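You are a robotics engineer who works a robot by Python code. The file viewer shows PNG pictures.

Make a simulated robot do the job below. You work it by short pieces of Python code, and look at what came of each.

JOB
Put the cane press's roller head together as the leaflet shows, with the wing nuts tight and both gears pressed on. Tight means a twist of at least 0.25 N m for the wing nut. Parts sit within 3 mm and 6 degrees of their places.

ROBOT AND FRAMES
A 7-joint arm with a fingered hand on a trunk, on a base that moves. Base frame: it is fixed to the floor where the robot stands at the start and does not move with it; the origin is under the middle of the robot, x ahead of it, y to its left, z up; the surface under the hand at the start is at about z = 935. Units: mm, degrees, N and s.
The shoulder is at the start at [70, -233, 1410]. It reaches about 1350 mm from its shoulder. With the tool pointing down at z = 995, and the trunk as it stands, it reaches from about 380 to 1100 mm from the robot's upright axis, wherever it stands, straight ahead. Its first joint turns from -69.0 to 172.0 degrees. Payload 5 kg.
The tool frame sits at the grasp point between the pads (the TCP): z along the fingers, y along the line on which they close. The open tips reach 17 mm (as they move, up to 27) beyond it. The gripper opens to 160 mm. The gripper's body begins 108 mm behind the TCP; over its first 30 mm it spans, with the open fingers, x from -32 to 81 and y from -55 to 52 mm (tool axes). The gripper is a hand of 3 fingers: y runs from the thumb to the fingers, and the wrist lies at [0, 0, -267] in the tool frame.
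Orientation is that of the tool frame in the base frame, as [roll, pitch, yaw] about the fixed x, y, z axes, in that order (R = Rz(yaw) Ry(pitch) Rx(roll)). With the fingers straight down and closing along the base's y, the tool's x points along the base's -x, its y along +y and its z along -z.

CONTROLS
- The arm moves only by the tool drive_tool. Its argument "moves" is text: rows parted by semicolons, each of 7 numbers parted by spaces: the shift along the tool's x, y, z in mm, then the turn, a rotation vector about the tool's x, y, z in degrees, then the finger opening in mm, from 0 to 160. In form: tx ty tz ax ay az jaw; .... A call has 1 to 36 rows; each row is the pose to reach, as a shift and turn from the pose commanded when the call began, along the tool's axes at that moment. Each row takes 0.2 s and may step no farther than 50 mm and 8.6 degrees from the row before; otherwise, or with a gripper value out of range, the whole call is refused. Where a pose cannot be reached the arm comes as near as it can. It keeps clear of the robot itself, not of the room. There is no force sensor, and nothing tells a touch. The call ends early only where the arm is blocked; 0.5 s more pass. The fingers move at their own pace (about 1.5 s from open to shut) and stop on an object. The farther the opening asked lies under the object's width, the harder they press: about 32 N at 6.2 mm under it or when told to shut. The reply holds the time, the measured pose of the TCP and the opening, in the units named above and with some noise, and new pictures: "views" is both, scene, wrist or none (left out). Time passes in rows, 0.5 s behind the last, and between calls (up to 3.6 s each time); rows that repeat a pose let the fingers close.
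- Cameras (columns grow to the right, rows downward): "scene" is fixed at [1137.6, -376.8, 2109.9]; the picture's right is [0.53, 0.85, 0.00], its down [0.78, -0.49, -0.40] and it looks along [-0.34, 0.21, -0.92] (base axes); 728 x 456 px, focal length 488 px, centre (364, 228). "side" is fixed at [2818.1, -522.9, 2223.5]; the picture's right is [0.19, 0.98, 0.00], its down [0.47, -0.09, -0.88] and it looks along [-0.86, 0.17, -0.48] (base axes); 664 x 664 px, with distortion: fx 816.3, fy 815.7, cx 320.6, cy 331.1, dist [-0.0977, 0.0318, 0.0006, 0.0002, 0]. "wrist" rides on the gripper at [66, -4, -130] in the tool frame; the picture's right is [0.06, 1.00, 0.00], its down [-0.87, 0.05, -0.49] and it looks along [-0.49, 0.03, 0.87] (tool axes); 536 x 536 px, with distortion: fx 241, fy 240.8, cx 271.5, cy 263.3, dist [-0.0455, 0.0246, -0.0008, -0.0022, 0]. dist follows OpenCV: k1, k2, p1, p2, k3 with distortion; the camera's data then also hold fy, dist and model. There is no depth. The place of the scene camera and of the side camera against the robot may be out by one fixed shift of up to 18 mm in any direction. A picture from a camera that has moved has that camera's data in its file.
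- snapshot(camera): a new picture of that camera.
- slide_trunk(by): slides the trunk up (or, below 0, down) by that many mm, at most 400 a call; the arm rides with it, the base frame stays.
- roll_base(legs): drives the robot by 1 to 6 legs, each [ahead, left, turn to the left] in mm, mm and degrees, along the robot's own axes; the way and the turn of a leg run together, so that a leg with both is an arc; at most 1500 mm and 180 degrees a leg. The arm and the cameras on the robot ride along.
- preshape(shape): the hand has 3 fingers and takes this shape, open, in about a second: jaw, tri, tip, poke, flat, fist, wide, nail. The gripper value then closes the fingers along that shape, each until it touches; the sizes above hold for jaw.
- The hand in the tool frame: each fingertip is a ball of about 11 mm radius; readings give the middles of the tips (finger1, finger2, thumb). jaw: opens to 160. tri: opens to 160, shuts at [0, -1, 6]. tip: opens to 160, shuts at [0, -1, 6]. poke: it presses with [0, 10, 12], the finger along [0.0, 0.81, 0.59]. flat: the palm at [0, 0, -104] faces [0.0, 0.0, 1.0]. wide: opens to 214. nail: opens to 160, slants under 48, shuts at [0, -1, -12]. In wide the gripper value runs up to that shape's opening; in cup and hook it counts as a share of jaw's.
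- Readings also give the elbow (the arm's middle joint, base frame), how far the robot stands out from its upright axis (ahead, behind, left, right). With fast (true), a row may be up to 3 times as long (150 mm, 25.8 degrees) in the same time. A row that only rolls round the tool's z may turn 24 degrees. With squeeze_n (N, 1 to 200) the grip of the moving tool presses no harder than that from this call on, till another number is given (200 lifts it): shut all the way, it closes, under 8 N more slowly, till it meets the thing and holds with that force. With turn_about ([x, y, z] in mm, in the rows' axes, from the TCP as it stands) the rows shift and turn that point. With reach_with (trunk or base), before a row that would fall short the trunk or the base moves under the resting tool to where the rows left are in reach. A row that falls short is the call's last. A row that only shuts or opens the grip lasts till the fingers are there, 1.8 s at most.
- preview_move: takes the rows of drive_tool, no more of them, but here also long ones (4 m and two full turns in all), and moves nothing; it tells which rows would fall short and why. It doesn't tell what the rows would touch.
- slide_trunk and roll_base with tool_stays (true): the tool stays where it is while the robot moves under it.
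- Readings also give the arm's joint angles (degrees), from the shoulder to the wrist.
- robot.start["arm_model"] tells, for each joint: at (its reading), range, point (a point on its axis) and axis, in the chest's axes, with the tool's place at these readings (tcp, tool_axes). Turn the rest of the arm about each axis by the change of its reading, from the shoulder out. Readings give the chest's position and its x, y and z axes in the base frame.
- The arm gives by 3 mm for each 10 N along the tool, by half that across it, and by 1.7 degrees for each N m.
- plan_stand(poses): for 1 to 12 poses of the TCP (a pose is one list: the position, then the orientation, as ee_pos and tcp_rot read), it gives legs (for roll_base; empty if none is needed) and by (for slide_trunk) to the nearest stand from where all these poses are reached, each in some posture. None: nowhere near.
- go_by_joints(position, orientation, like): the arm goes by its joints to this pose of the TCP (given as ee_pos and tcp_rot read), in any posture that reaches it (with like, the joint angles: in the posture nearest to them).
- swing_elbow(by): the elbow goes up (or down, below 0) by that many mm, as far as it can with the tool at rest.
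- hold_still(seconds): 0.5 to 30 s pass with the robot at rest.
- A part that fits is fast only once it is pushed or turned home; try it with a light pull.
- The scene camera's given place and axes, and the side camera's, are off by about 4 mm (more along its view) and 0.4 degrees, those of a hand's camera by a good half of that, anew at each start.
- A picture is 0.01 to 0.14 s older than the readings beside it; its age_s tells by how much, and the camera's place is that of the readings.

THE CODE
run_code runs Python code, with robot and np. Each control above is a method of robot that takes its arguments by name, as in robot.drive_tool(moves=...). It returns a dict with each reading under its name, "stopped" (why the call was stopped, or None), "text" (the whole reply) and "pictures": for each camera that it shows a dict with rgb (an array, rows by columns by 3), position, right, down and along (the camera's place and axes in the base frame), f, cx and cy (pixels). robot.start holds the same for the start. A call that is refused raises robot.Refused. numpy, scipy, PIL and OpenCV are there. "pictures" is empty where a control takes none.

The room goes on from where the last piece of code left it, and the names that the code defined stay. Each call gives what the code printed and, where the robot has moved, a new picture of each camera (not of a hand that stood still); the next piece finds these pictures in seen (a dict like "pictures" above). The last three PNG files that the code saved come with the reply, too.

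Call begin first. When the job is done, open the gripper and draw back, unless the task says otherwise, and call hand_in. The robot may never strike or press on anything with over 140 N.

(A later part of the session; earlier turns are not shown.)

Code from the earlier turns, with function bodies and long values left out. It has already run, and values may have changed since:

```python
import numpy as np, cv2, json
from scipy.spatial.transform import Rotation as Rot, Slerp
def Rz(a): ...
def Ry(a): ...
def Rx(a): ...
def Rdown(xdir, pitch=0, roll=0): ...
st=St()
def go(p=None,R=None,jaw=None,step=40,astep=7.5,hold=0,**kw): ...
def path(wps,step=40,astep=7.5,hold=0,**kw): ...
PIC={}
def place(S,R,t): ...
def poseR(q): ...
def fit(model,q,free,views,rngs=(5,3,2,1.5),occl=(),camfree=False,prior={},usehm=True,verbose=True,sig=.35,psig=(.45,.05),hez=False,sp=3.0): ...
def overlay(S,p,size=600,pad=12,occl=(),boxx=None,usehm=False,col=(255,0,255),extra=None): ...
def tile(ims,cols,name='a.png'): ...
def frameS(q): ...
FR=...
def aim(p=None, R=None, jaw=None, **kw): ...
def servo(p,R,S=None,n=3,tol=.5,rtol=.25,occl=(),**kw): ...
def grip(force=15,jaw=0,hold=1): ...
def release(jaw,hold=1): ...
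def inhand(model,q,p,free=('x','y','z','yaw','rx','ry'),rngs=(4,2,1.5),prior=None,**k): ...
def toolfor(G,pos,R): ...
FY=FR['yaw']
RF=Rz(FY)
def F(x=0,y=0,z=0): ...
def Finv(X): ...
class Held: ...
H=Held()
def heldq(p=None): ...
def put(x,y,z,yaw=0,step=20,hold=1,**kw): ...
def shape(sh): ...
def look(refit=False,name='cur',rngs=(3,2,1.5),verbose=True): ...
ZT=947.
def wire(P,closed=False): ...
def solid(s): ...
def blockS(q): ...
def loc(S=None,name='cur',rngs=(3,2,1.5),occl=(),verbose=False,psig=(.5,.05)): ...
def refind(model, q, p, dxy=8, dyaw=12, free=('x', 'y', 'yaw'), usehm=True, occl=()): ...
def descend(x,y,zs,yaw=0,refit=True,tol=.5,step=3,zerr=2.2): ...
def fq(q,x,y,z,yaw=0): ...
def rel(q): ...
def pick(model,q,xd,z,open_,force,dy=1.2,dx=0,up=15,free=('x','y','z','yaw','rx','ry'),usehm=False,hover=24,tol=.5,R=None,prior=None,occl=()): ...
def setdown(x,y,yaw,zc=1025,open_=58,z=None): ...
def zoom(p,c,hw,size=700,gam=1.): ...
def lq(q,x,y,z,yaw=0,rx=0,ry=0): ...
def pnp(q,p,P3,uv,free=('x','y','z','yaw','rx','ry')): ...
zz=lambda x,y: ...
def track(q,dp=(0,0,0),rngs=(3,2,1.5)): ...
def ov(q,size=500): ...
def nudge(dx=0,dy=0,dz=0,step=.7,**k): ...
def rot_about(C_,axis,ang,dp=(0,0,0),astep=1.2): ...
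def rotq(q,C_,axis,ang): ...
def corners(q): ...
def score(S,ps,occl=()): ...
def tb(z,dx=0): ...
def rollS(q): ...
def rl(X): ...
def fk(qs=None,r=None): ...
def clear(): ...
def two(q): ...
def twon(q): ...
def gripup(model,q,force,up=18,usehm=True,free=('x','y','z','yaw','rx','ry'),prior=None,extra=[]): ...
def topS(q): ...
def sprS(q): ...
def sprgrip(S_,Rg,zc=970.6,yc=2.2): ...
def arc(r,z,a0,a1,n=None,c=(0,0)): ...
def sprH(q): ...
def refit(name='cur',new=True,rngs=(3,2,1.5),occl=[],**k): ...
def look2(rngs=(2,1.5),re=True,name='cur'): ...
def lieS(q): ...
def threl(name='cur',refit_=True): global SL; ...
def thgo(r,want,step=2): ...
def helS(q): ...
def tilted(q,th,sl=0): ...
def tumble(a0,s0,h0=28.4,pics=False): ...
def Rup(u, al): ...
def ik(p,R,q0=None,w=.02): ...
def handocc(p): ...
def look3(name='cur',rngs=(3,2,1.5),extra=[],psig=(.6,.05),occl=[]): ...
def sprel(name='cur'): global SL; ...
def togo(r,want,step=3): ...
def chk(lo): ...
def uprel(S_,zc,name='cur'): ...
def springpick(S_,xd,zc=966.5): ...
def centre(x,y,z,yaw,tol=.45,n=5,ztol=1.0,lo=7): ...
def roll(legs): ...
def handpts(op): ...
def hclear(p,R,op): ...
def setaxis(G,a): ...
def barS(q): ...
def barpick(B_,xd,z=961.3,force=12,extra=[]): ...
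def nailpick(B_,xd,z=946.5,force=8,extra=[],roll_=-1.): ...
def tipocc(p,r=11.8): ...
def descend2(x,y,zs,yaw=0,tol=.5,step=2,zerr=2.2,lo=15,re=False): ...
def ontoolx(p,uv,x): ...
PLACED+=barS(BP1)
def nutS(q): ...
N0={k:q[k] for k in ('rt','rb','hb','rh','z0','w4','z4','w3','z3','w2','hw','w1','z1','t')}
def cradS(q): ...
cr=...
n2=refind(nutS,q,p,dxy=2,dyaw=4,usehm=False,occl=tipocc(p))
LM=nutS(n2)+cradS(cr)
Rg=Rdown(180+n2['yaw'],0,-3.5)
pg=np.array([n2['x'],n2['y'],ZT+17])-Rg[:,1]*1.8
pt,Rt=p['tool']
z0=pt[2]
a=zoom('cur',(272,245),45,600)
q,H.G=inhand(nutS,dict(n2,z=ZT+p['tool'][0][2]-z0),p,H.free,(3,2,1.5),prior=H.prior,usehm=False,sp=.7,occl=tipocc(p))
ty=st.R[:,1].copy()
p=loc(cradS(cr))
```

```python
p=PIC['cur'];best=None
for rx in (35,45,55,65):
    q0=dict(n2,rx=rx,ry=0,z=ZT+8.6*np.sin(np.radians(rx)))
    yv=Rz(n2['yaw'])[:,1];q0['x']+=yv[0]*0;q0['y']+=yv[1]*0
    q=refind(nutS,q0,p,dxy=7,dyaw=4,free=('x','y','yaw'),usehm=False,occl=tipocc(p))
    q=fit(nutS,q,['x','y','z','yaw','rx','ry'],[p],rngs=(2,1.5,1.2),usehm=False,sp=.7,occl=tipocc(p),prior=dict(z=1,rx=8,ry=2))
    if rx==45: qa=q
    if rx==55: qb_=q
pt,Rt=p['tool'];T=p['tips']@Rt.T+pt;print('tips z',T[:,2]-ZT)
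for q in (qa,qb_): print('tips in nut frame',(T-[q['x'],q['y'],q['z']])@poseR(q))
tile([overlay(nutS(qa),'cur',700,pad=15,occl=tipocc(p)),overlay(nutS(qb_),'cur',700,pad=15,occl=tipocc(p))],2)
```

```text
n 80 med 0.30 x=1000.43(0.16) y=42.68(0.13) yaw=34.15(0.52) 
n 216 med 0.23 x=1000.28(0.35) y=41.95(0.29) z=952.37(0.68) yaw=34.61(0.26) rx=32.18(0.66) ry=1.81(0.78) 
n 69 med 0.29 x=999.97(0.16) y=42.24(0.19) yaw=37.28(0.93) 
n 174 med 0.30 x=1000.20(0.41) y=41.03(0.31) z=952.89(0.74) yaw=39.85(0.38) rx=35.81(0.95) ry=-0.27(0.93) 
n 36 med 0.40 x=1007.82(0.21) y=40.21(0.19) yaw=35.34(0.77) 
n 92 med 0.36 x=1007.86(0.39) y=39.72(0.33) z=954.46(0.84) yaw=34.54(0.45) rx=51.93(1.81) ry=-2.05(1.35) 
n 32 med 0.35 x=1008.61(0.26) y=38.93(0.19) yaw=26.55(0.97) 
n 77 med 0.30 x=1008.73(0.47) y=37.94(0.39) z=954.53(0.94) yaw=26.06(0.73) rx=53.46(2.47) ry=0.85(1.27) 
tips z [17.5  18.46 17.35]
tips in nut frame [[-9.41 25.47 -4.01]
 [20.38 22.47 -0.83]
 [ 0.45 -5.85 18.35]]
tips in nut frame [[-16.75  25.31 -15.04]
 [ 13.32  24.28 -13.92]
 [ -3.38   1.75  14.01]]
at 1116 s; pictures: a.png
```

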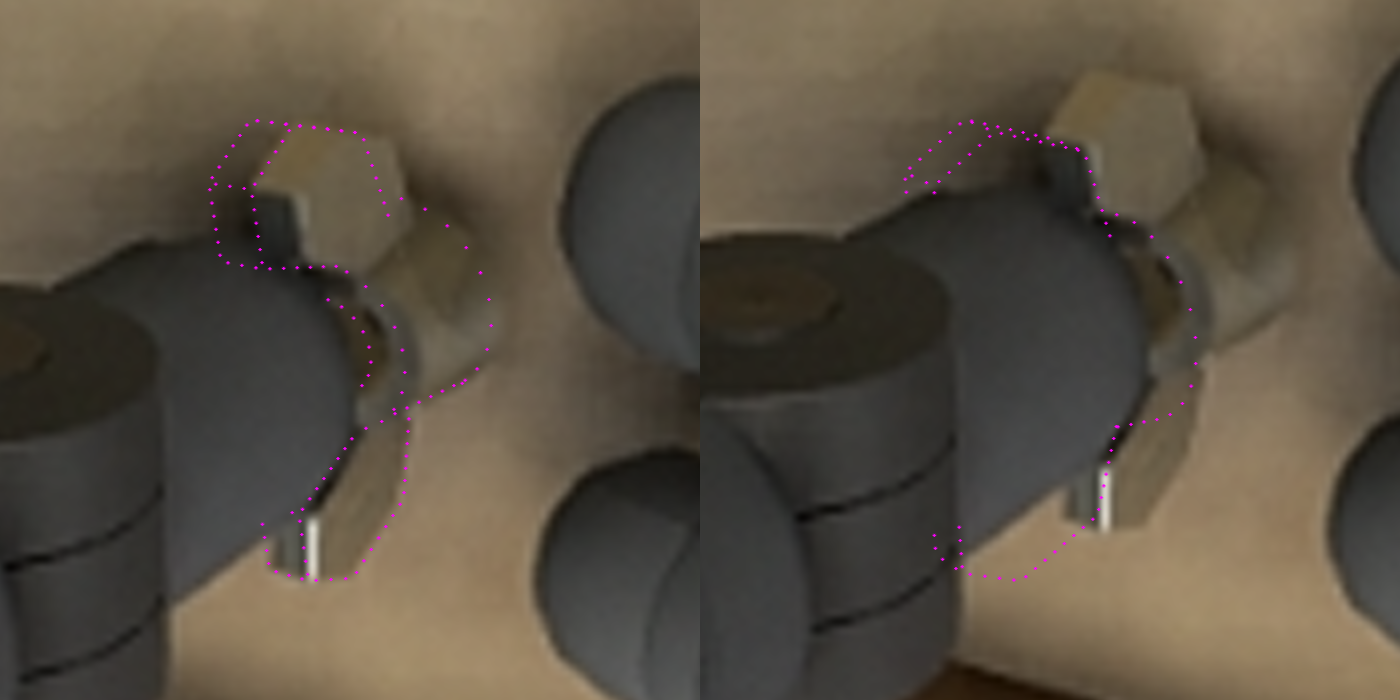

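```python
q0=dict(n2,x=1000.28,y=41.95,z=952.37,yaw=34.6,rx=32.2,ry=1.8)
a=overlay(nutS(q0),'cur',700,pad=15,occl=tipocc(PIC['cur']))
robot.hold_still(seconds=8);p=loc(cradS(cr))
q=fit(nutS,q0,['x','y','z','yaw','rx','ry'],[p],rngs=(2,1.5,1.2),usehm=False,sp=.7,occl=tipocc(p),prior=dict(z=1,rx=8,ry=2))
pt,Rt=p['tool'];T=p['tips']@Rt.T+pt;print('tips in nut frame',(T-[q['x'],q['y'],q['z']])@poseR(q))
tile([a,overlay(nutS(q),'cur',700,pad=15,occl=tipocc(p))],2)
```

```text
n 119 med 0.42 x=1001.20(0.42) y=42.32(0.34) z=953.06(0.91) yaw=34.77(0.45) rx=27.04(1.08) ry=-1.26(1.11) 
tips in nut frame [[-12.83  24.61   0.34]
 [ 17.24  23.3    1.35]
 [  0.4   -8.95  16.96]]
at 1124 s; pictures: scene, wrist, side, a.png
```

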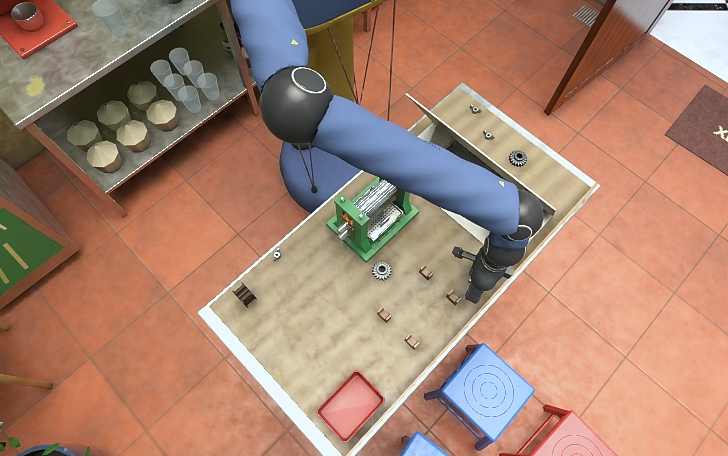

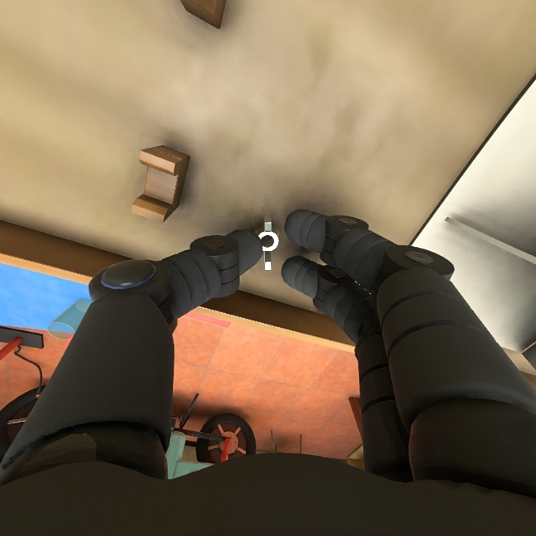

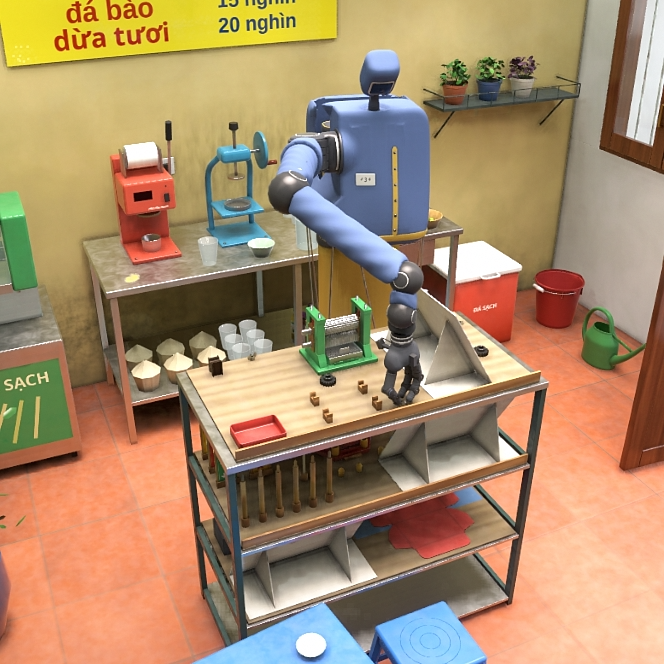

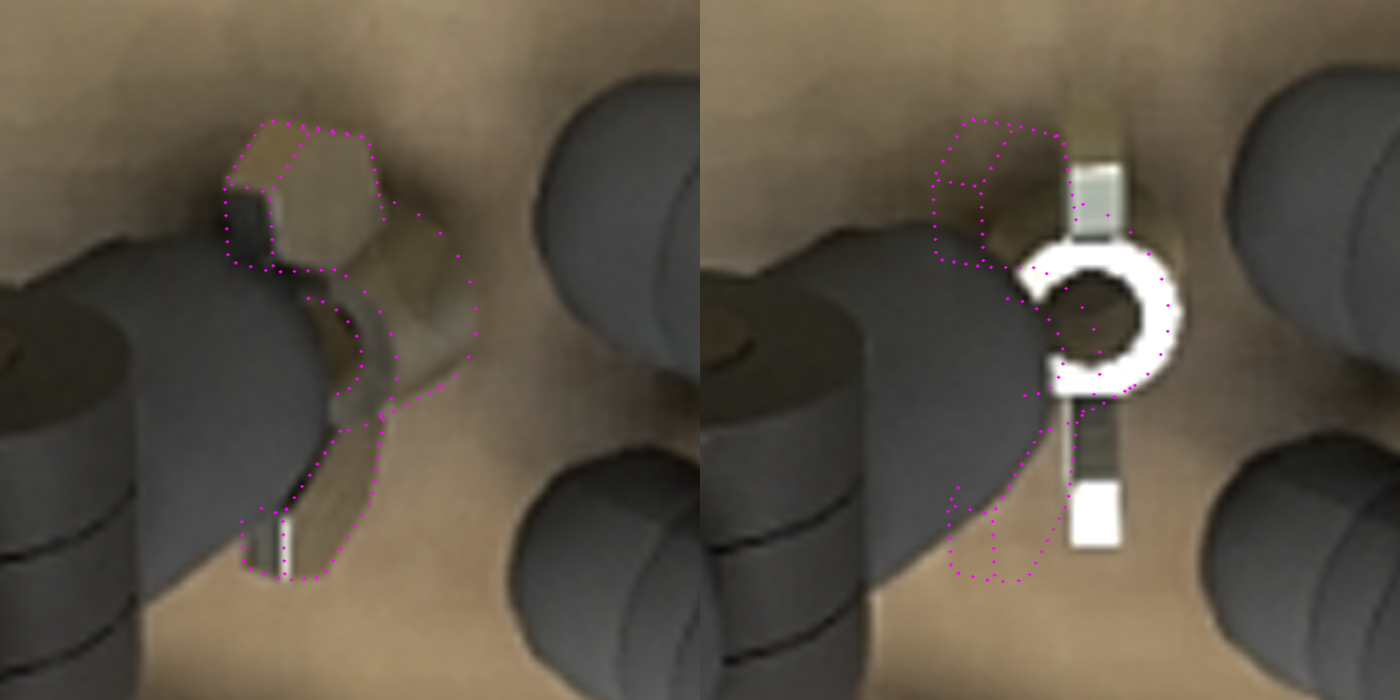

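```python
go(st.p-ty*3,jaw=24,step=3,verbose=False,hold=1)
go(st.p+[0,0,25],step=8,verbose=False,hold=1)
p=loc(cradS(cr));n2=refind(nutS,dict(n2,yaw=33),p,dxy=6,dyaw=8,usehm=False,occl=tipocc(p));LM=nutS(n2)+cradS(cr)
print(RF.T@np.array([cr['x']-n2['x'],cr['y']-n2['y'],0]))
go(st.p+[0,0,30],step=20,verbose=False);go(st.p+RF@np.array([-10,-30,30]),step=20,verbose=False)
shape('nail');r=go(jaw=20,verbose=False,hold=2);print(r['opening'],r['fingertips'])
Rg=Rdown(180+n2['yaw'],0,-2.0);pg=np.array([n2['x'],n2['y'],ZT-3.])-Rg[:,1]*1.3
servo(pg+[0,0,50],Rg,LM,n=1,step=20)
servo(pg+[0,0,24],Rg,LM,n=2,step=10,occl=tipocc(PIC['cur']))
tile([overlay(LM,'cur',700,usehm=True,pad=25)],1)
```

```text
n 108 med 0.23 x=1000.13(0.08) y=43.18(0.07) yaw=34.81(0.41) 
[-14.06 -66.17   0.  ]
19.1 [[15.1, 20.3, -10.8], [-14.6, 20.0, -12.2], [-0.1, -21.8, -12.8]]
 err [ 1.35  0.81 -0.79  0.21  0.19  0.08]
 err [-0.21 -0.04  0.01  0.25  0.24  0.13]
at 1134 s; pictures: scene, wrist, side, a.png
```

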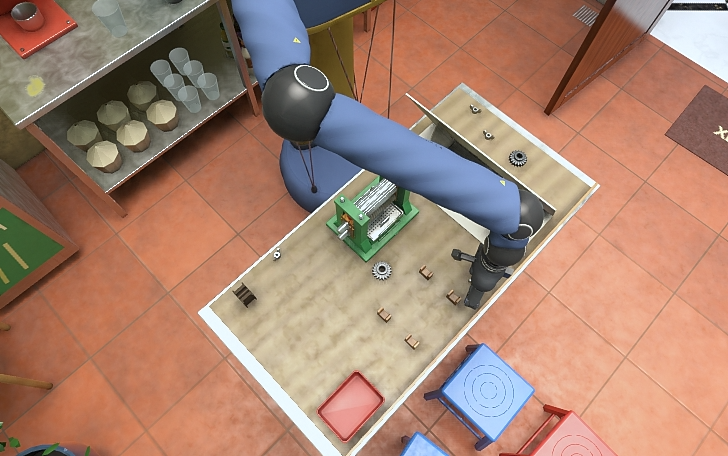

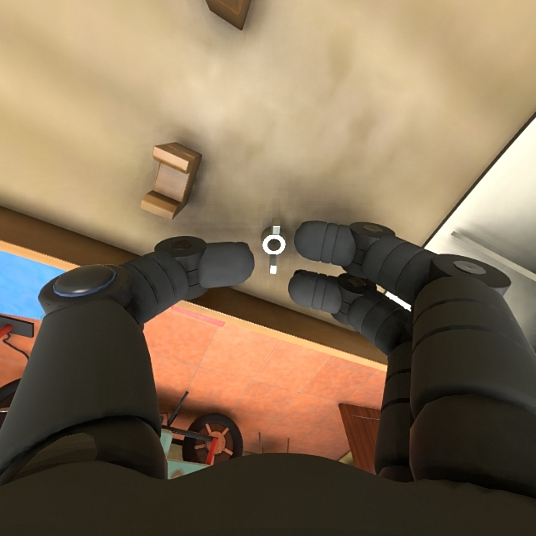

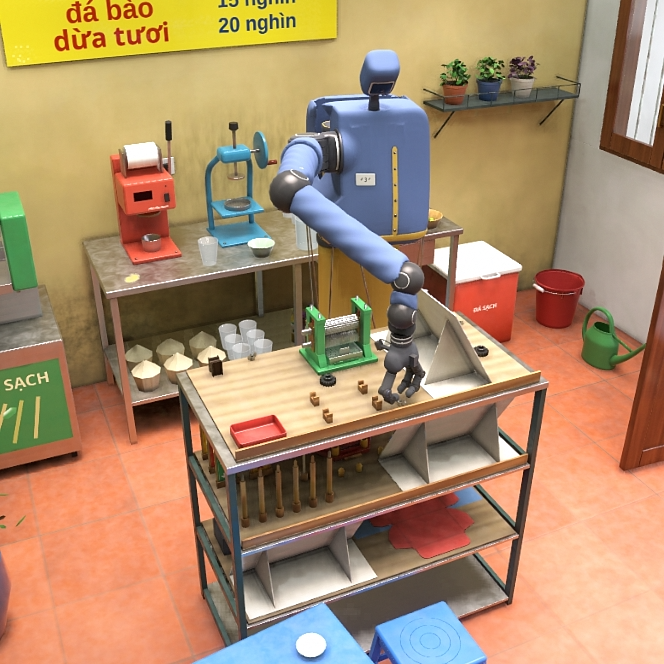

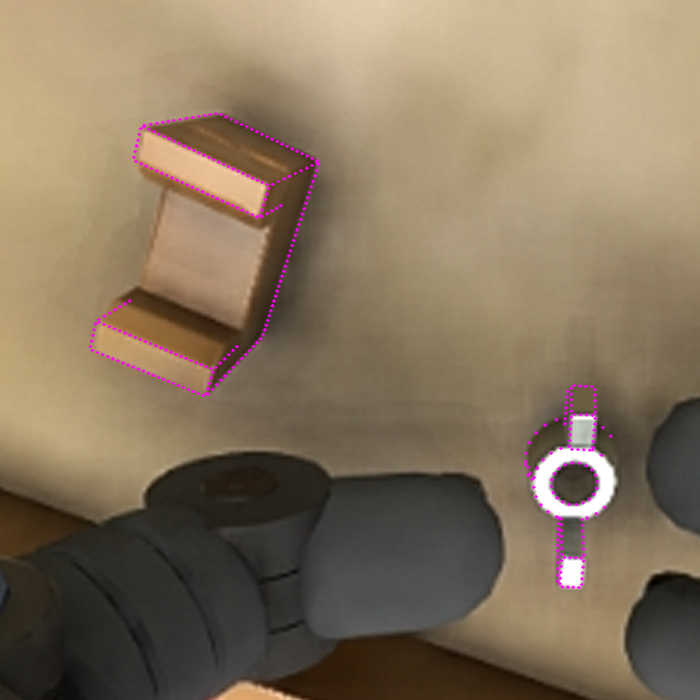

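```python
oc=lambda:tipocc(PIC['cur'])
servo(pg+[0,0,10],Rg,LM,n=1,step=5,occl=oc())
servo(pg+[0,0,3],Rg,LM,n=2,step=3,occl=oc())
aim(pg+[0,0,-3],Rg,step=1.5,hold=1,verbose=False);p=loc(LM,occl=oc());pt,Rt=p['tool'];print('pressed: tcp',pt,'tips above table',(p['tips']@Rt.T+pt)[:,2]-ZT)
grip(5);p=loc(cradS(cr));pt,Rt=p['tool'];print('tcp',pt,'tips above table',(p['tips']@Rt.T+pt)[:,2]-ZT);z0=pt[2]
a=zoom('cur',(272,215),45,600)
go(st.p+[0,0,6],step=2,verbose=False,hold=1);p=loc(cradS(cr))
H.dims=n2;H.usehm=False;H.free=('x','y','z','yaw','rx','ry');H.prior=dict(x=2,y=2,z=1.5,yaw=3,rx=5,ry=3)
q,H.G=inhand(nutS,dict(n2,z=ZT+p['tool'][0][2]-z0),p,H.free,(3,2,1.5),prior=H.prior,usehm=False,sp=.7,occl=tipocc(p))
print(H.G,st.last['opening'],p['tips'])
tile([a,zoom('cur',(272,215),45,600),overlay(nutS(q),'cur',600,pad=15)],3)
```

```text
err [-0.1  -0.65  0.45 -0.03 -0.15  0.02]
 err [-0.57 -0.27 -0.82 -0.03 -0.16  0.03]
 err [ 0.1   0.41  0.33 -0.03 -0.17 -0.  ]
pressed: tcp [1002.21   41.65  942.84] tips above table [7.23 6.21 9.38]
grip: open 4.9 tips [ 14.7  11.8 -11.4 -14.8  12.4 -11.1   0.1 -15.2 -12.8] pos err [ 2.12 -0.07  0.22]
tcp [1002.58   41.45  943.61] tips above table [8.32 8.15 8.92]
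n 171 med 0.64 x=1000.89(0.58) y=43.64(0.47) z=951.31(0.87) yaw=26.79(0.30) rx=1.47(0.64) ry=-1.09(0.95) 
(array([-0.23,  2.74, -3.6 ]), array([[-0.99, -0.14,  0.02],
       [-0.14,  0.99,  0.01],
       [-0.02,  0.01, -1.  ]])) 5.8 [[ 14.9  11.6 -12.6]
 [-15.   12.8 -11.4]
 [  0.3 -16.2 -14.3]]
at 1140 s; pictures: scene, wrist, side, a.png
```

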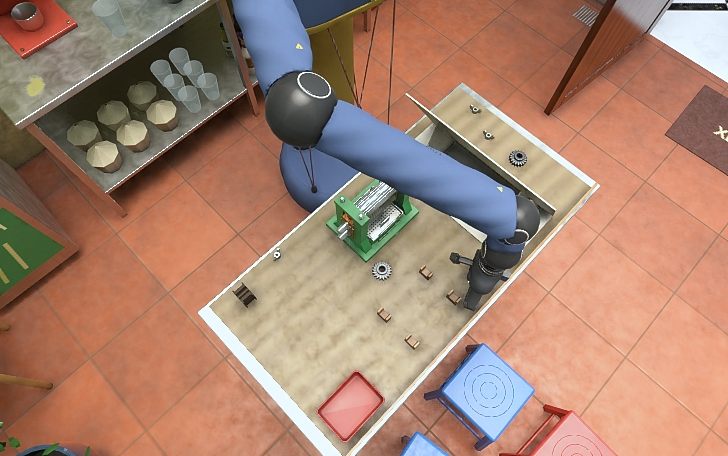

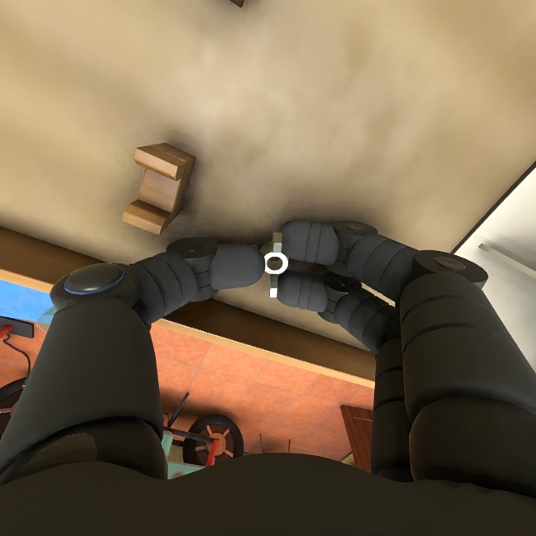

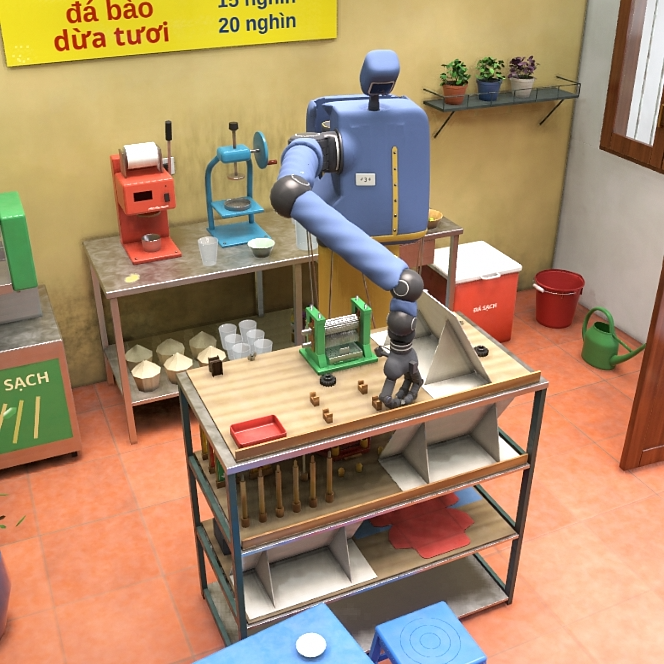

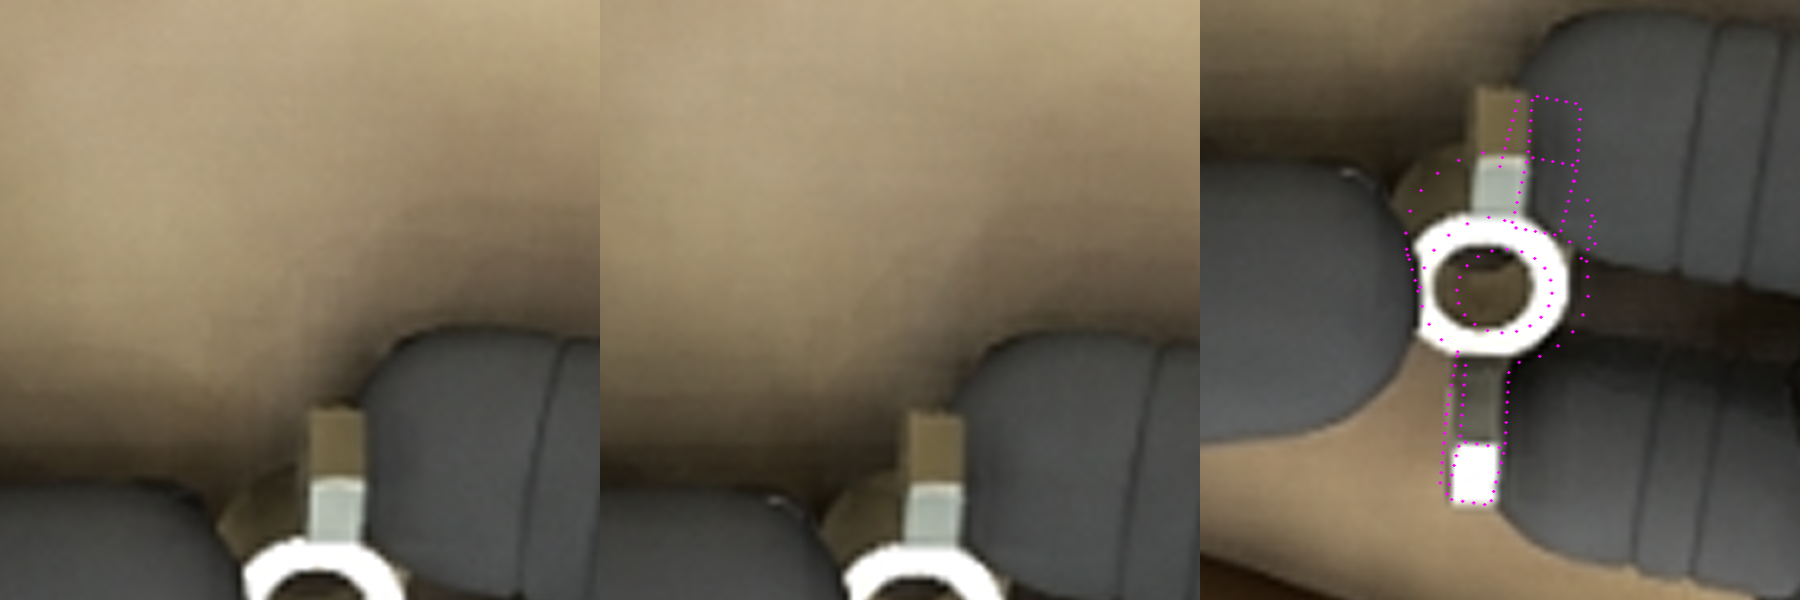

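```python
H.model=nutS;GN=(np.array([0,1.0,-3.4]),np.diag([-1.,1,-1])@Rx(1.0));H.G=GN
def nfit(new=True,rngs=(1.5,1.2,1.2),occl=[]):
    p=loc(None) if new else PIC['cur']
    q,H.G=inhand(nutS,heldq(p),p,H.free,rngs,prior=dict(x=1.5,y=1.5,z=1.,yaw=2,rx=4,ry=2),usehm=False,sp=.7,occl=tipocc(p,10.8)+occl)
    print('G',H.G[0],'axis tilt',np.degrees(H.G[1][:2,2]),'yaw %.1f'%np.degrees(np.arctan2(-H.G[1][1,0],-H.G[1][0,0])),'open',st.last['opening'],p['tips'].ravel());return q
q=nfit(False);q=nfit(False);a=overlay(nutS(q),'cur',600,pad=15,occl=tipocc(PIC['cur'],10.8))
p0=st.p.copy()
path([(p0+[0,0,8],st.R,0),(p0,st.R,0),(p0+[0,0,8],st.R,0),(p0,st.R,0)],step=10,verbose=False);q=nfit()
r=robot.hold_still(seconds=15);st.last=r;q=nfit()
tile([a,overlay(nutS(q),'cur',600,pad=15,occl=tipocc(PIC['cur'],10.8))],2)
```

```text
n 264 med 0.32 x=1000.92(0.28) y=41.66(0.25) z=952.32(0.46) yaw=34.46(0.15) rx=1.80(0.40) ry=-0.18(0.51) 
G [ 0.87  1.14 -4.67] axis tilt [-0.02  0.08] yaw 0.3 open 5.8 [ 14.9  11.6 -12.6 -15.   12.8 -11.4   0.3 -16.2 -14.3]
n 264 med 0.31 x=1000.70(0.28) y=41.43(0.24) z=952.73(0.45) yaw=34.50(0.15) rx=1.72(0.40) ry=0.10(0.49) 
G [ 1.17  1.09 -5.08] axis tilt [-0.31  0.16] yaw 0.3 open 5.8 [ 14.9  11.6 -12.6 -15.   12.8 -11.4   0.3 -16.2 -14.3]
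n 272 med 0.30 x=998.94(0.28) y=41.80(0.24) z=951.94(0.45) yaw=34.59(0.15) rx=2.47(0.37) ry=0.16(0.51) 
G [ 1.26  1.28 -5.18] axis tilt [-0.29 -0.51] yaw 0.3 open 5.8 [ 14.9  11.6 -12.6 -15.   12.8 -11.4   0.3 -16.2 -14.3]
n 272 med 0.27 x=998.82(0.26) y=41.68(0.22) z=952.23(0.43) yaw=34.57(0.13) rx=3.20(0.31) ry=0.69(0.48) 
G [ 1.48  1.16 -5.21] axis tilt [-0.83 -1.26] yaw 0.3 open 5.3 [ 14.9  11.6 -12.6 -15.   12.8 -11.4   0.3 -16.2 -14.3]
at 1156 s; pictures: scene, wrist, side, a.png
```

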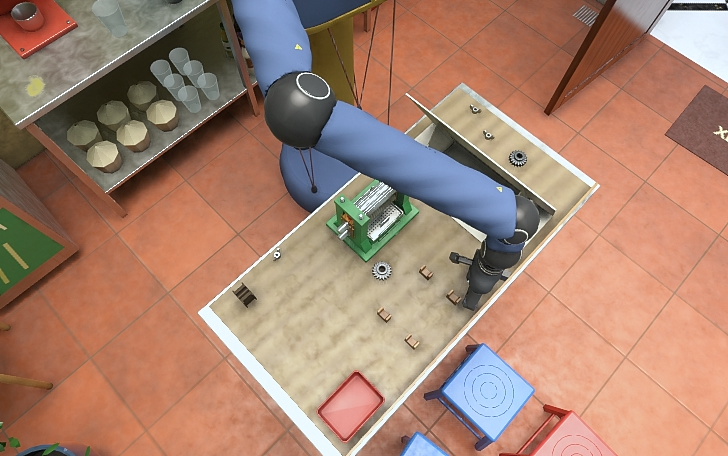

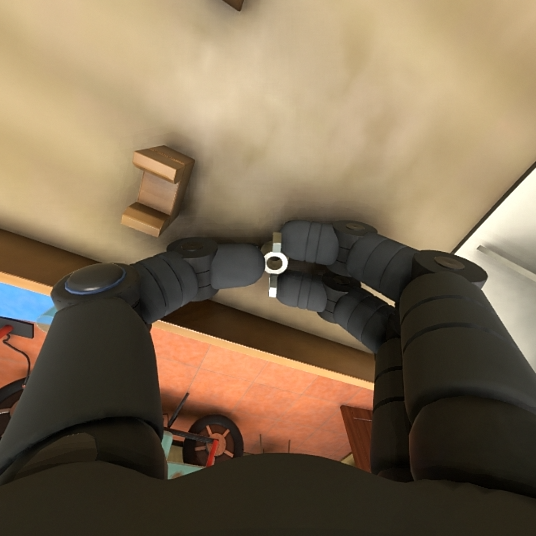

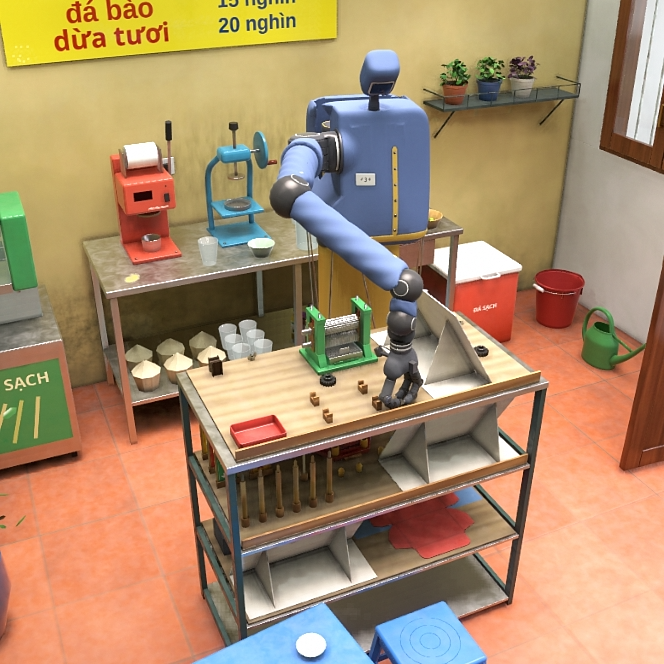

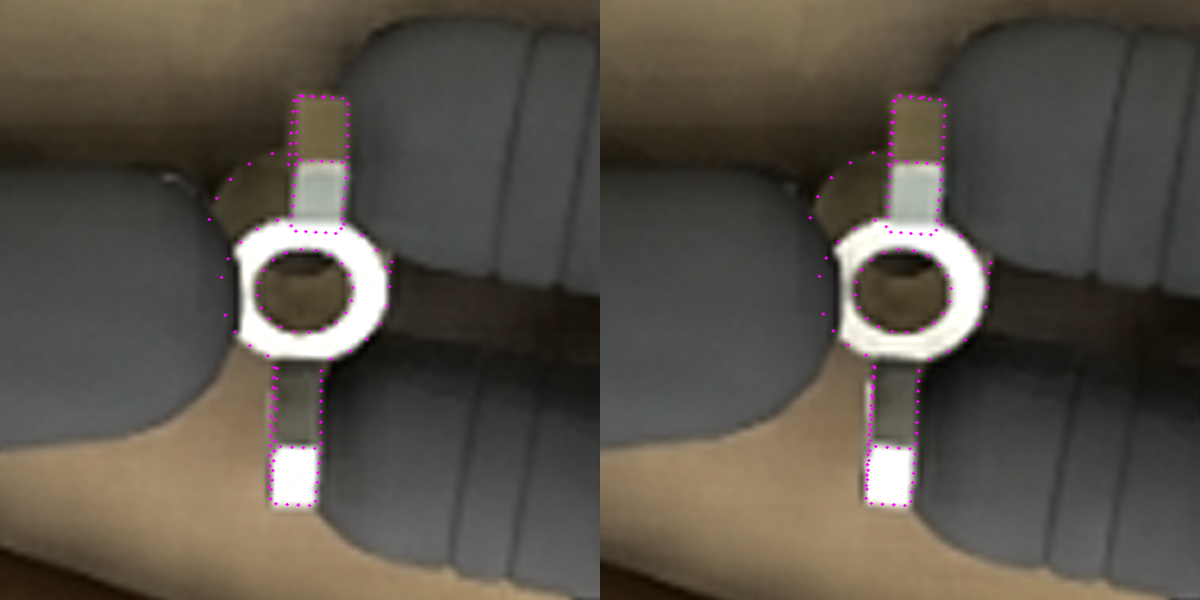

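```python
def nfit(new=True,rngs=(1.5,1.2,1.2),occl=[],z=None,show=True):
    p=loc(None) if new else PIC['cur'];pt,Rt=p['tool'];z=H.gz if z is None else z
    def mk(g): 
        R=Rt@np.diag([-1.,1,-1])@Rz(g['yaw'])@Ry(g['ry'])@Rx(g['rx']);return place(nutS(dict(N0,x=0,y=0,z=0,yaw=0)),R,pt+Rt@[g['x'],g['y'],g['z']])
    e=Rot.from_matrix(np.diag([-1.,1,-1])@H.G[1]).as_euler('ZYX',degrees=True)
    g=dict(x=H.G[0][0],y=H.G[0][1],z=z,yaw=e[0],ry=0,rx=e[2])
    g=fit(mk,g,['x','y','yaw','rx','ry'],[p],rngs=rngs,prior=dict(x=1.5,y=1.5,yaw=2,rx=4,ry=.7),usehm=False,sp=.7,occl=tipocc(p,10.8)+occl,verbose=False)
    H.G=(np.array([g['x'],g['y'],g['z']]),np.diag([-1.,1,-1])@Rz(g['yaw'])@Ry(g['ry'])@Rx(g['rx']))
    if show: print(' G',H.G[0],'yaw %.1f rx %.1f ry %.1f'%(g['yaw'],g['rx'],g['ry']),'open',st.last['opening'])
    return heldq(p)
H.gz=-3.6;H.G=(np.array([.4,1.3,-3.6]),H.G[1]);q=nfit(False)
SX,SY=30.07,75.15
def nlook(re=True,name='cur'):
    p=look3(name)
    if re: nfit(False,show=False)
    q=heldq(p);H.q=q;H.loc=Finv([q['x'],q['y'],q['z']]);Rl=RF.T@poseR(q);H.tilt=np.degrees(np.arcsin(np.clip(Rl[:2,2],-1,1)))
    print(' nut',H.loc,'yaw %.1f'%((q['yaw']-FY+180)%360-180),'tilt',H.tilt,'| G',H.G[0],'Gtilt',np.degrees(H.G[1][:2,2]),'vis-read',look3.d@RF,'off',st.off@RF,'open',st.last['opening'],'q7',st.last['joint angles'][6]);return p
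go(st.p+[0,0,24],step=8,verbose=False);chk(3)
pe,Re=toolfor(H.G,F(SX,-SY,200),Rz(FY+180));print(Re[:,0])
path([(st.p+[-10,-10,60],st.R,0),(np.array([900,-80,1180.]),Rdown(290),0),(pe+[0,0,20],Re,0),(pe,Re,0)],step=22,astep=8,verbose=False,hold=1);chk(3)
nlook();clear()
tile([overlay(frameS(FR)+H.model(H.q),'cur',900,occl=PLACED+handocc(PIC['cur']),pad=10)],1)
```

```text
G [ 0.33  1.23 -3.6 ] yaw -0.4 rx 1.2 ry -0.2 open 5.3
[0.97 0.23 0.  ]
 nut [ 28.82 -75.11 199.57] yaw 179.4 tilt [0.44 0.15] | G [ 0.18  1.26 -3.6 ] Gtilt [ 0.57 -1.41] vis-read [-0.74 -0.52 -0.3 ] off [-1.1   0.08 -0.43] open 5.3 q7 -130.4
axis-to-leaflet (upper,fore,w1,w2) [532, 393, 342, 310] q [126.2, 46.5, -129.1, 114.1, -69.0, 17.8, -130.4] elbow [471.3, -439.1, 1646.7]
at 1163 s; pictures: scene, wrist, side, a.png
```

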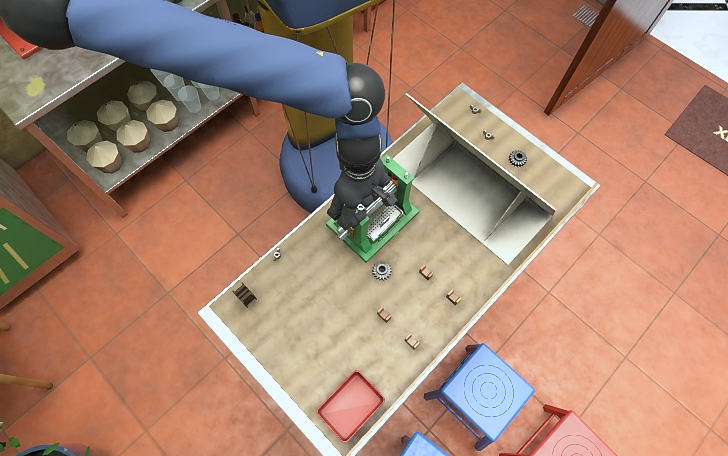

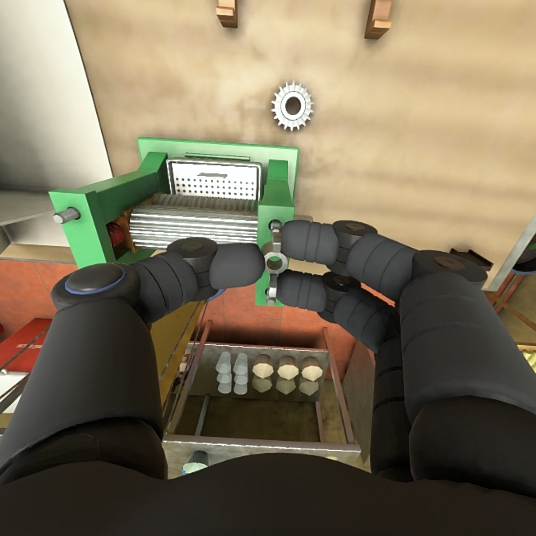

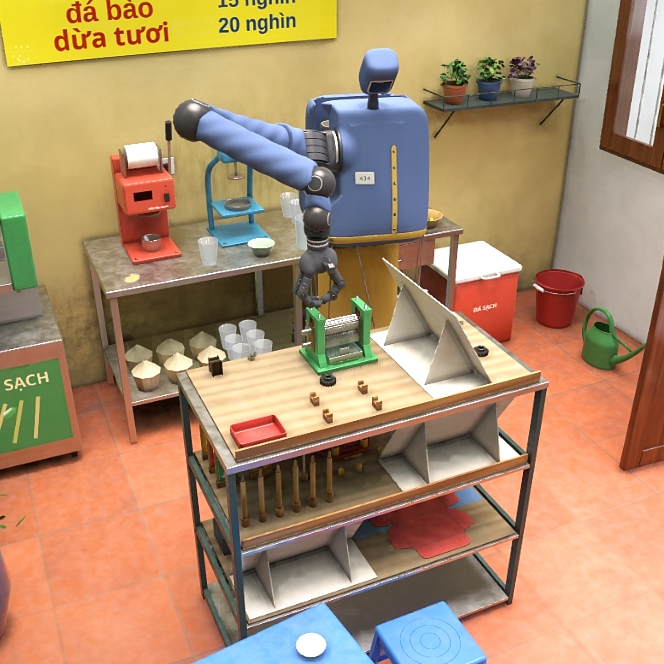

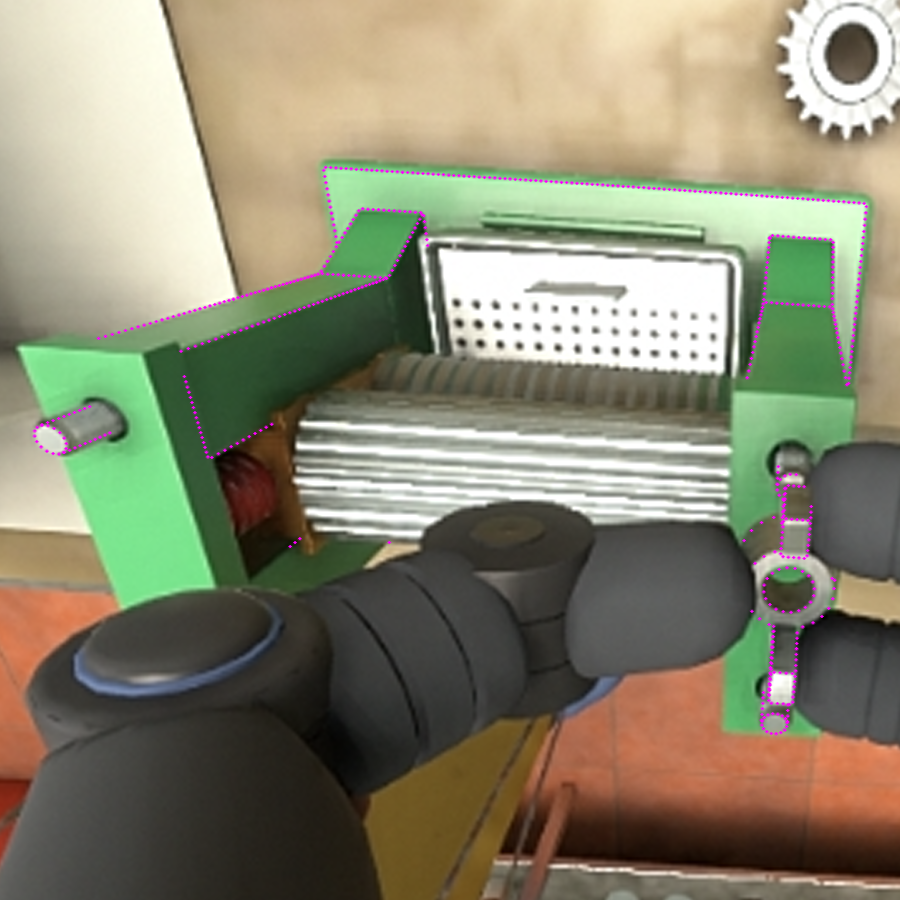

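```python
def ncentre(x,y,z,yaw,tol=.4,n=5,ztol=.9,step=3):
    for i in range(n):
        put(x,y,z,yaw,step=step);chk(2.5);nlook()
        if max(abs(H.loc[0]-x),abs(H.loc[1]-y))<tol and abs(H.loc[2]-z)<ztol: return True
    return False
put(SX,-SY,180,180,step=8);nlook()
print(ncentre(SX,-SY,172,180))
ims=[overlay(H.model(H.q),'cur',600,occl=tipocc(PIC['cur'],10.8),pad=15)]
for d in (2,1.5,1.5):
    go(st.p+[0,0,-d],step=.75,hold=1,verbose=False);off=st.off.copy();nlook();print('   cmd z',Finv(st.p)[2])
ims.append(overlay(H.model(H.q),'cur',600,occl=tipocc(PIC['cur'],10.8),pad=15));ims.append(zoom('cur',(274,262),45,600));tile(ims,3)
```

```text
nut [ 29.73 -75.37 179.29] yaw 179.8 tilt [0.48 0.11] | G [ 0.18  1.29 -3.6 ] Gtilt [ 0.56 -1.44] vis-read [-0.45 -0.22 -0.34] off [-1.48 -0.11 -1.14] open 5.3 q7 -130.8
 nut [ 28.99 -75.48 171.36] yaw 179.9 tilt [-0.27  0.19] | G [ 0.22  1.34 -3.6 ] Gtilt [ 0.42 -1.58] vis-read [-1.49 -0.16  0.38] off [-2.59 -0.39 -1.78] open 5.3 q7 -130.7
 nut [ 31.04 -75.38 172.32] yaw -179.9 tilt [-0.09 -0.07] | G [ 0.22  1.35 -3.6 ] Gtilt [ 0.41 -1.6 ] vis-read [-0.48  0.25 -0.81] off [-1.62 -0.61 -1.45] open 5.3 q7 -131.2
 nut [ 30.73 -75.54 171.76] yaw -179.9 tilt [-0.01  0.01] | G [ 0.23  1.38 -3.6 ] Gtilt [ 0.42 -1.7 ] vis-read [-0.96 -0.07 -0.22] off [-0.96 -0.96 -1.69] open 5.3 q7 -131.2
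 nut [ 29.42 -75.01 172.2 ] yaw -180.0 tilt [ 0.02 -0.38] | G [ 0.24  1.34 -3.6 ] Gtilt [ 0.47 -1.32] vis-read [-1.1  -0.12 -0.43] off [-1.62 -0.86 -1.49] open 5.0 q7 -131.1
 nut [ 29.98 -75.09 171.88] yaw 179.8 tilt [-1.13 -1.44] | G [ 0.6   1.18 -3.6 ] Gtilt [-0.69  0.33] vis-read [-0.79  0.2  -0.85] off [-2.07 -0.98 -1.62] open 4.5 q7 -130.9
True
 nut [ 30.39 -75.27 170.3 ] yaw 179.7 tilt [ 0.63 -0.92] | G [ 0.41  1.32 -3.6 ] Gtilt [ 1.06 -0.15] vis-read [-0.24 -0.35 -0.11] off [-1.48 -1.02 -1.2 ] open 4.5 q7 -130.9
   cmd z 167.91918150529693
 nut [ 30.03 -74.63 168.67] yaw -179.8 tilt [0.33 0.09] | G [ 0.22  1.2  -3.6 ] Gtilt [ 0.77 -1.18] vis-read [-1.41 -0.54 -0.43] off [-1.64 -0.49 -1.32] open 4.9 q7 -130.8
   cmd z 166.41918150529693
 nut [ 30.02 -74.71 166.74] yaw -179.9 tilt [0.54 0.99] | G [ 0.13  1.34 -3.6 ] Gtilt [ 1.   -2.05] vis-read [-1.6   0.27  0.58] off [-1.57 -0.44 -1.75] open 4.8 q7 -130.8
   cmd z 164.91918150529693
at 1170 s; pictures: scene, wrist, side, a.png
```

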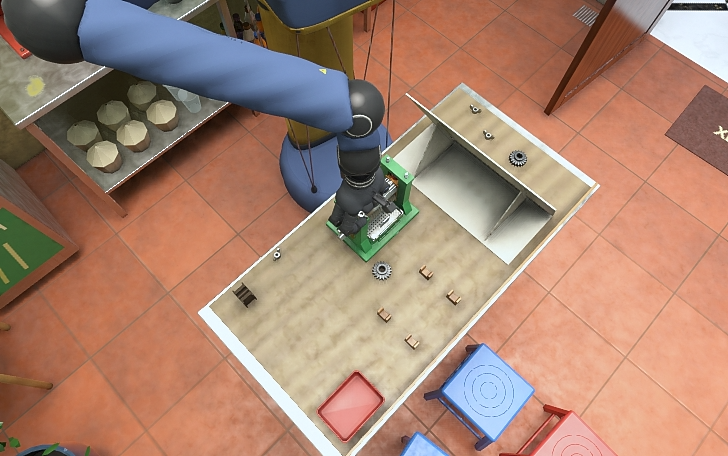

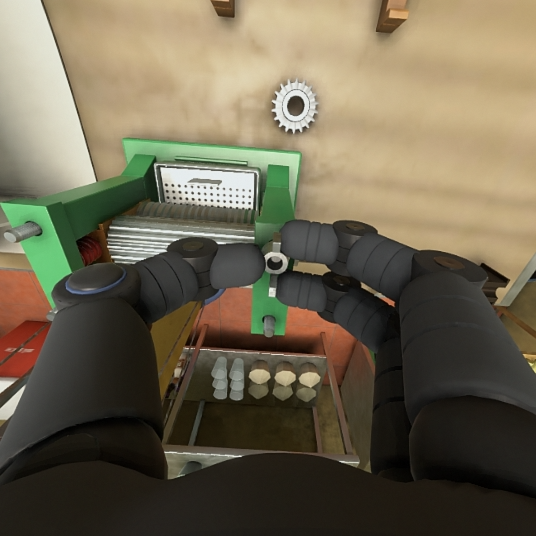

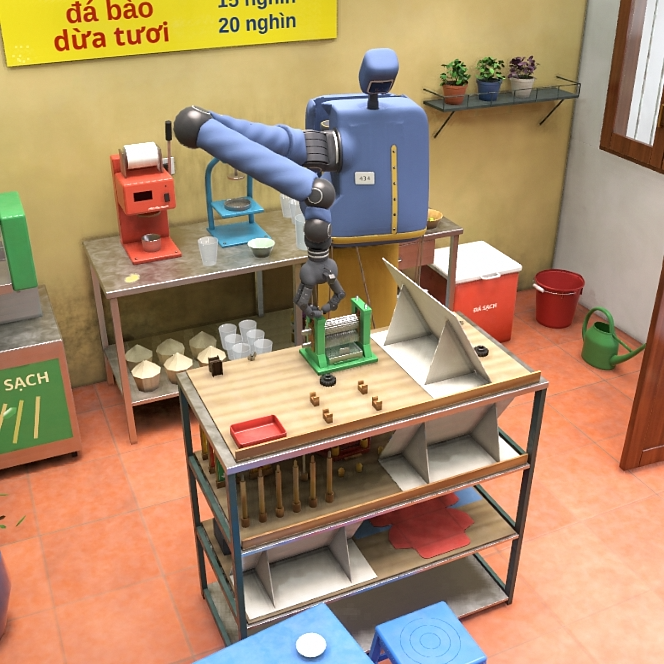

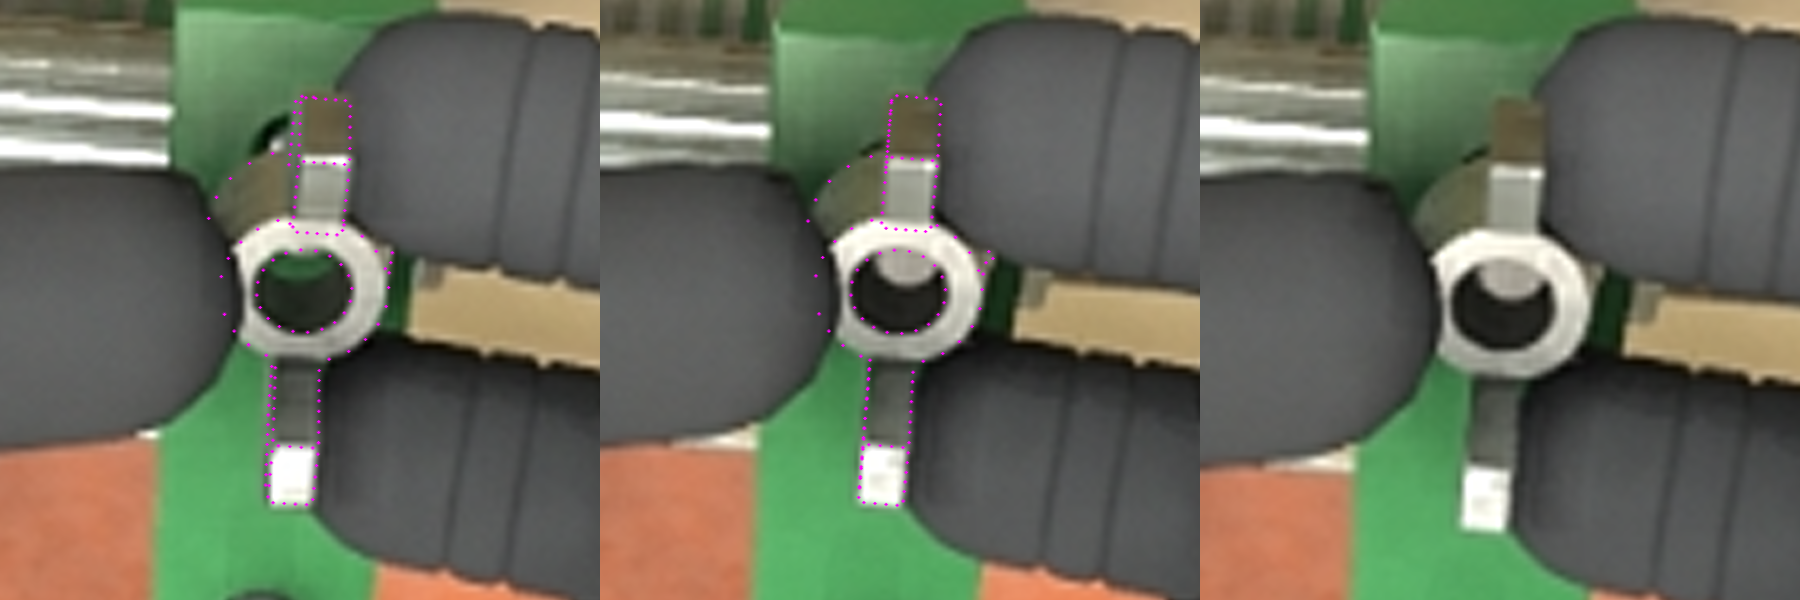

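```python
ims=[]
for i in range(7):
    go(st.p+[0,0,-1.5],step=.75,hold=1,verbose=False);chk(2.5);nlook();print('   cmd z',Finv(st.p)[2]);ims.append(zoom('cur',(274,262),40,450))
    if (st.off@RF)[2]>-.3 or np.abs(H.tilt).max()>4: print('held');break
tile(ims,4)
```

```text
nut [ 29.73 -74.7  166.28] yaw -179.8 tilt [0.38 0.55] | G [ 0.23  1.3  -3.6 ] Gtilt [ 0.86 -1.62] vis-read [-1.53  0.22  0.63] off [-1.96 -0.47 -0.72] open 4.8 q7 -130.8
   cmd z 163.41918150529693
 nut [ 29.98 -75.21 164.25] yaw -179.8 tilt [0.46 2.74] | G [-0.01  1.76 -3.6 ] Gtilt [ 1.03 -3.84] vis-read [-0.5  -0.82 -0.9 ] off [-1.47 -0.5  -1.23] open 4.8 q7 -130.9
   cmd z 161.91918150529693
 nut [ 29.7  -75.09 162.29] yaw -179.8 tilt [0.15 0.9 ] | G [ 0.15  1.47 -3.6 ] Gtilt [ 0.68 -2.01] vis-read [-1.45  0.67 -0.  ] off [-1.91 -0.68 -1.7 ] open 4.8 q7 -131.0
   cmd z 160.41918150529693
 nut [ 29.69 -75.39 160.94] yaw -179.8 tilt [0.18 0.11] | G [ 0.07  1.77 -3.6 ] Gtilt [ 0.63 -1.19] vis-read [-1.26 -0.12 -0.62] off [-1.84 -0.68 -1.55] open 4.8 q7 -131.0
   cmd z 158.91918150529693
 nut [ 29.61 -75.62 160.65] yaw -179.8 tilt [0.27 0.72] | G [-0.02  2.09 -3.6 ] Gtilt [ 0.77 -1.8 ] vis-read [-1.13 -0.19 -0.62] off [-1.84 -0.6  -0.33] open 4.7 q7 -131.0
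   cmd z 157.41918150529693
 nut [ 28.86 -75.88 159.99] yaw -179.7 tilt [0.38 1.29] | G [-0.6   2.34 -3.6 ] Gtilt [ 0.98 -2.41] vis-read [-0.94 -0.5  -0.76] off [-2.   -0.59  0.52] open 5.2 q7 -131.0
   cmd z 155.91918150529693
held
at 1175 s; pictures: scene, wrist, side, a.png
```

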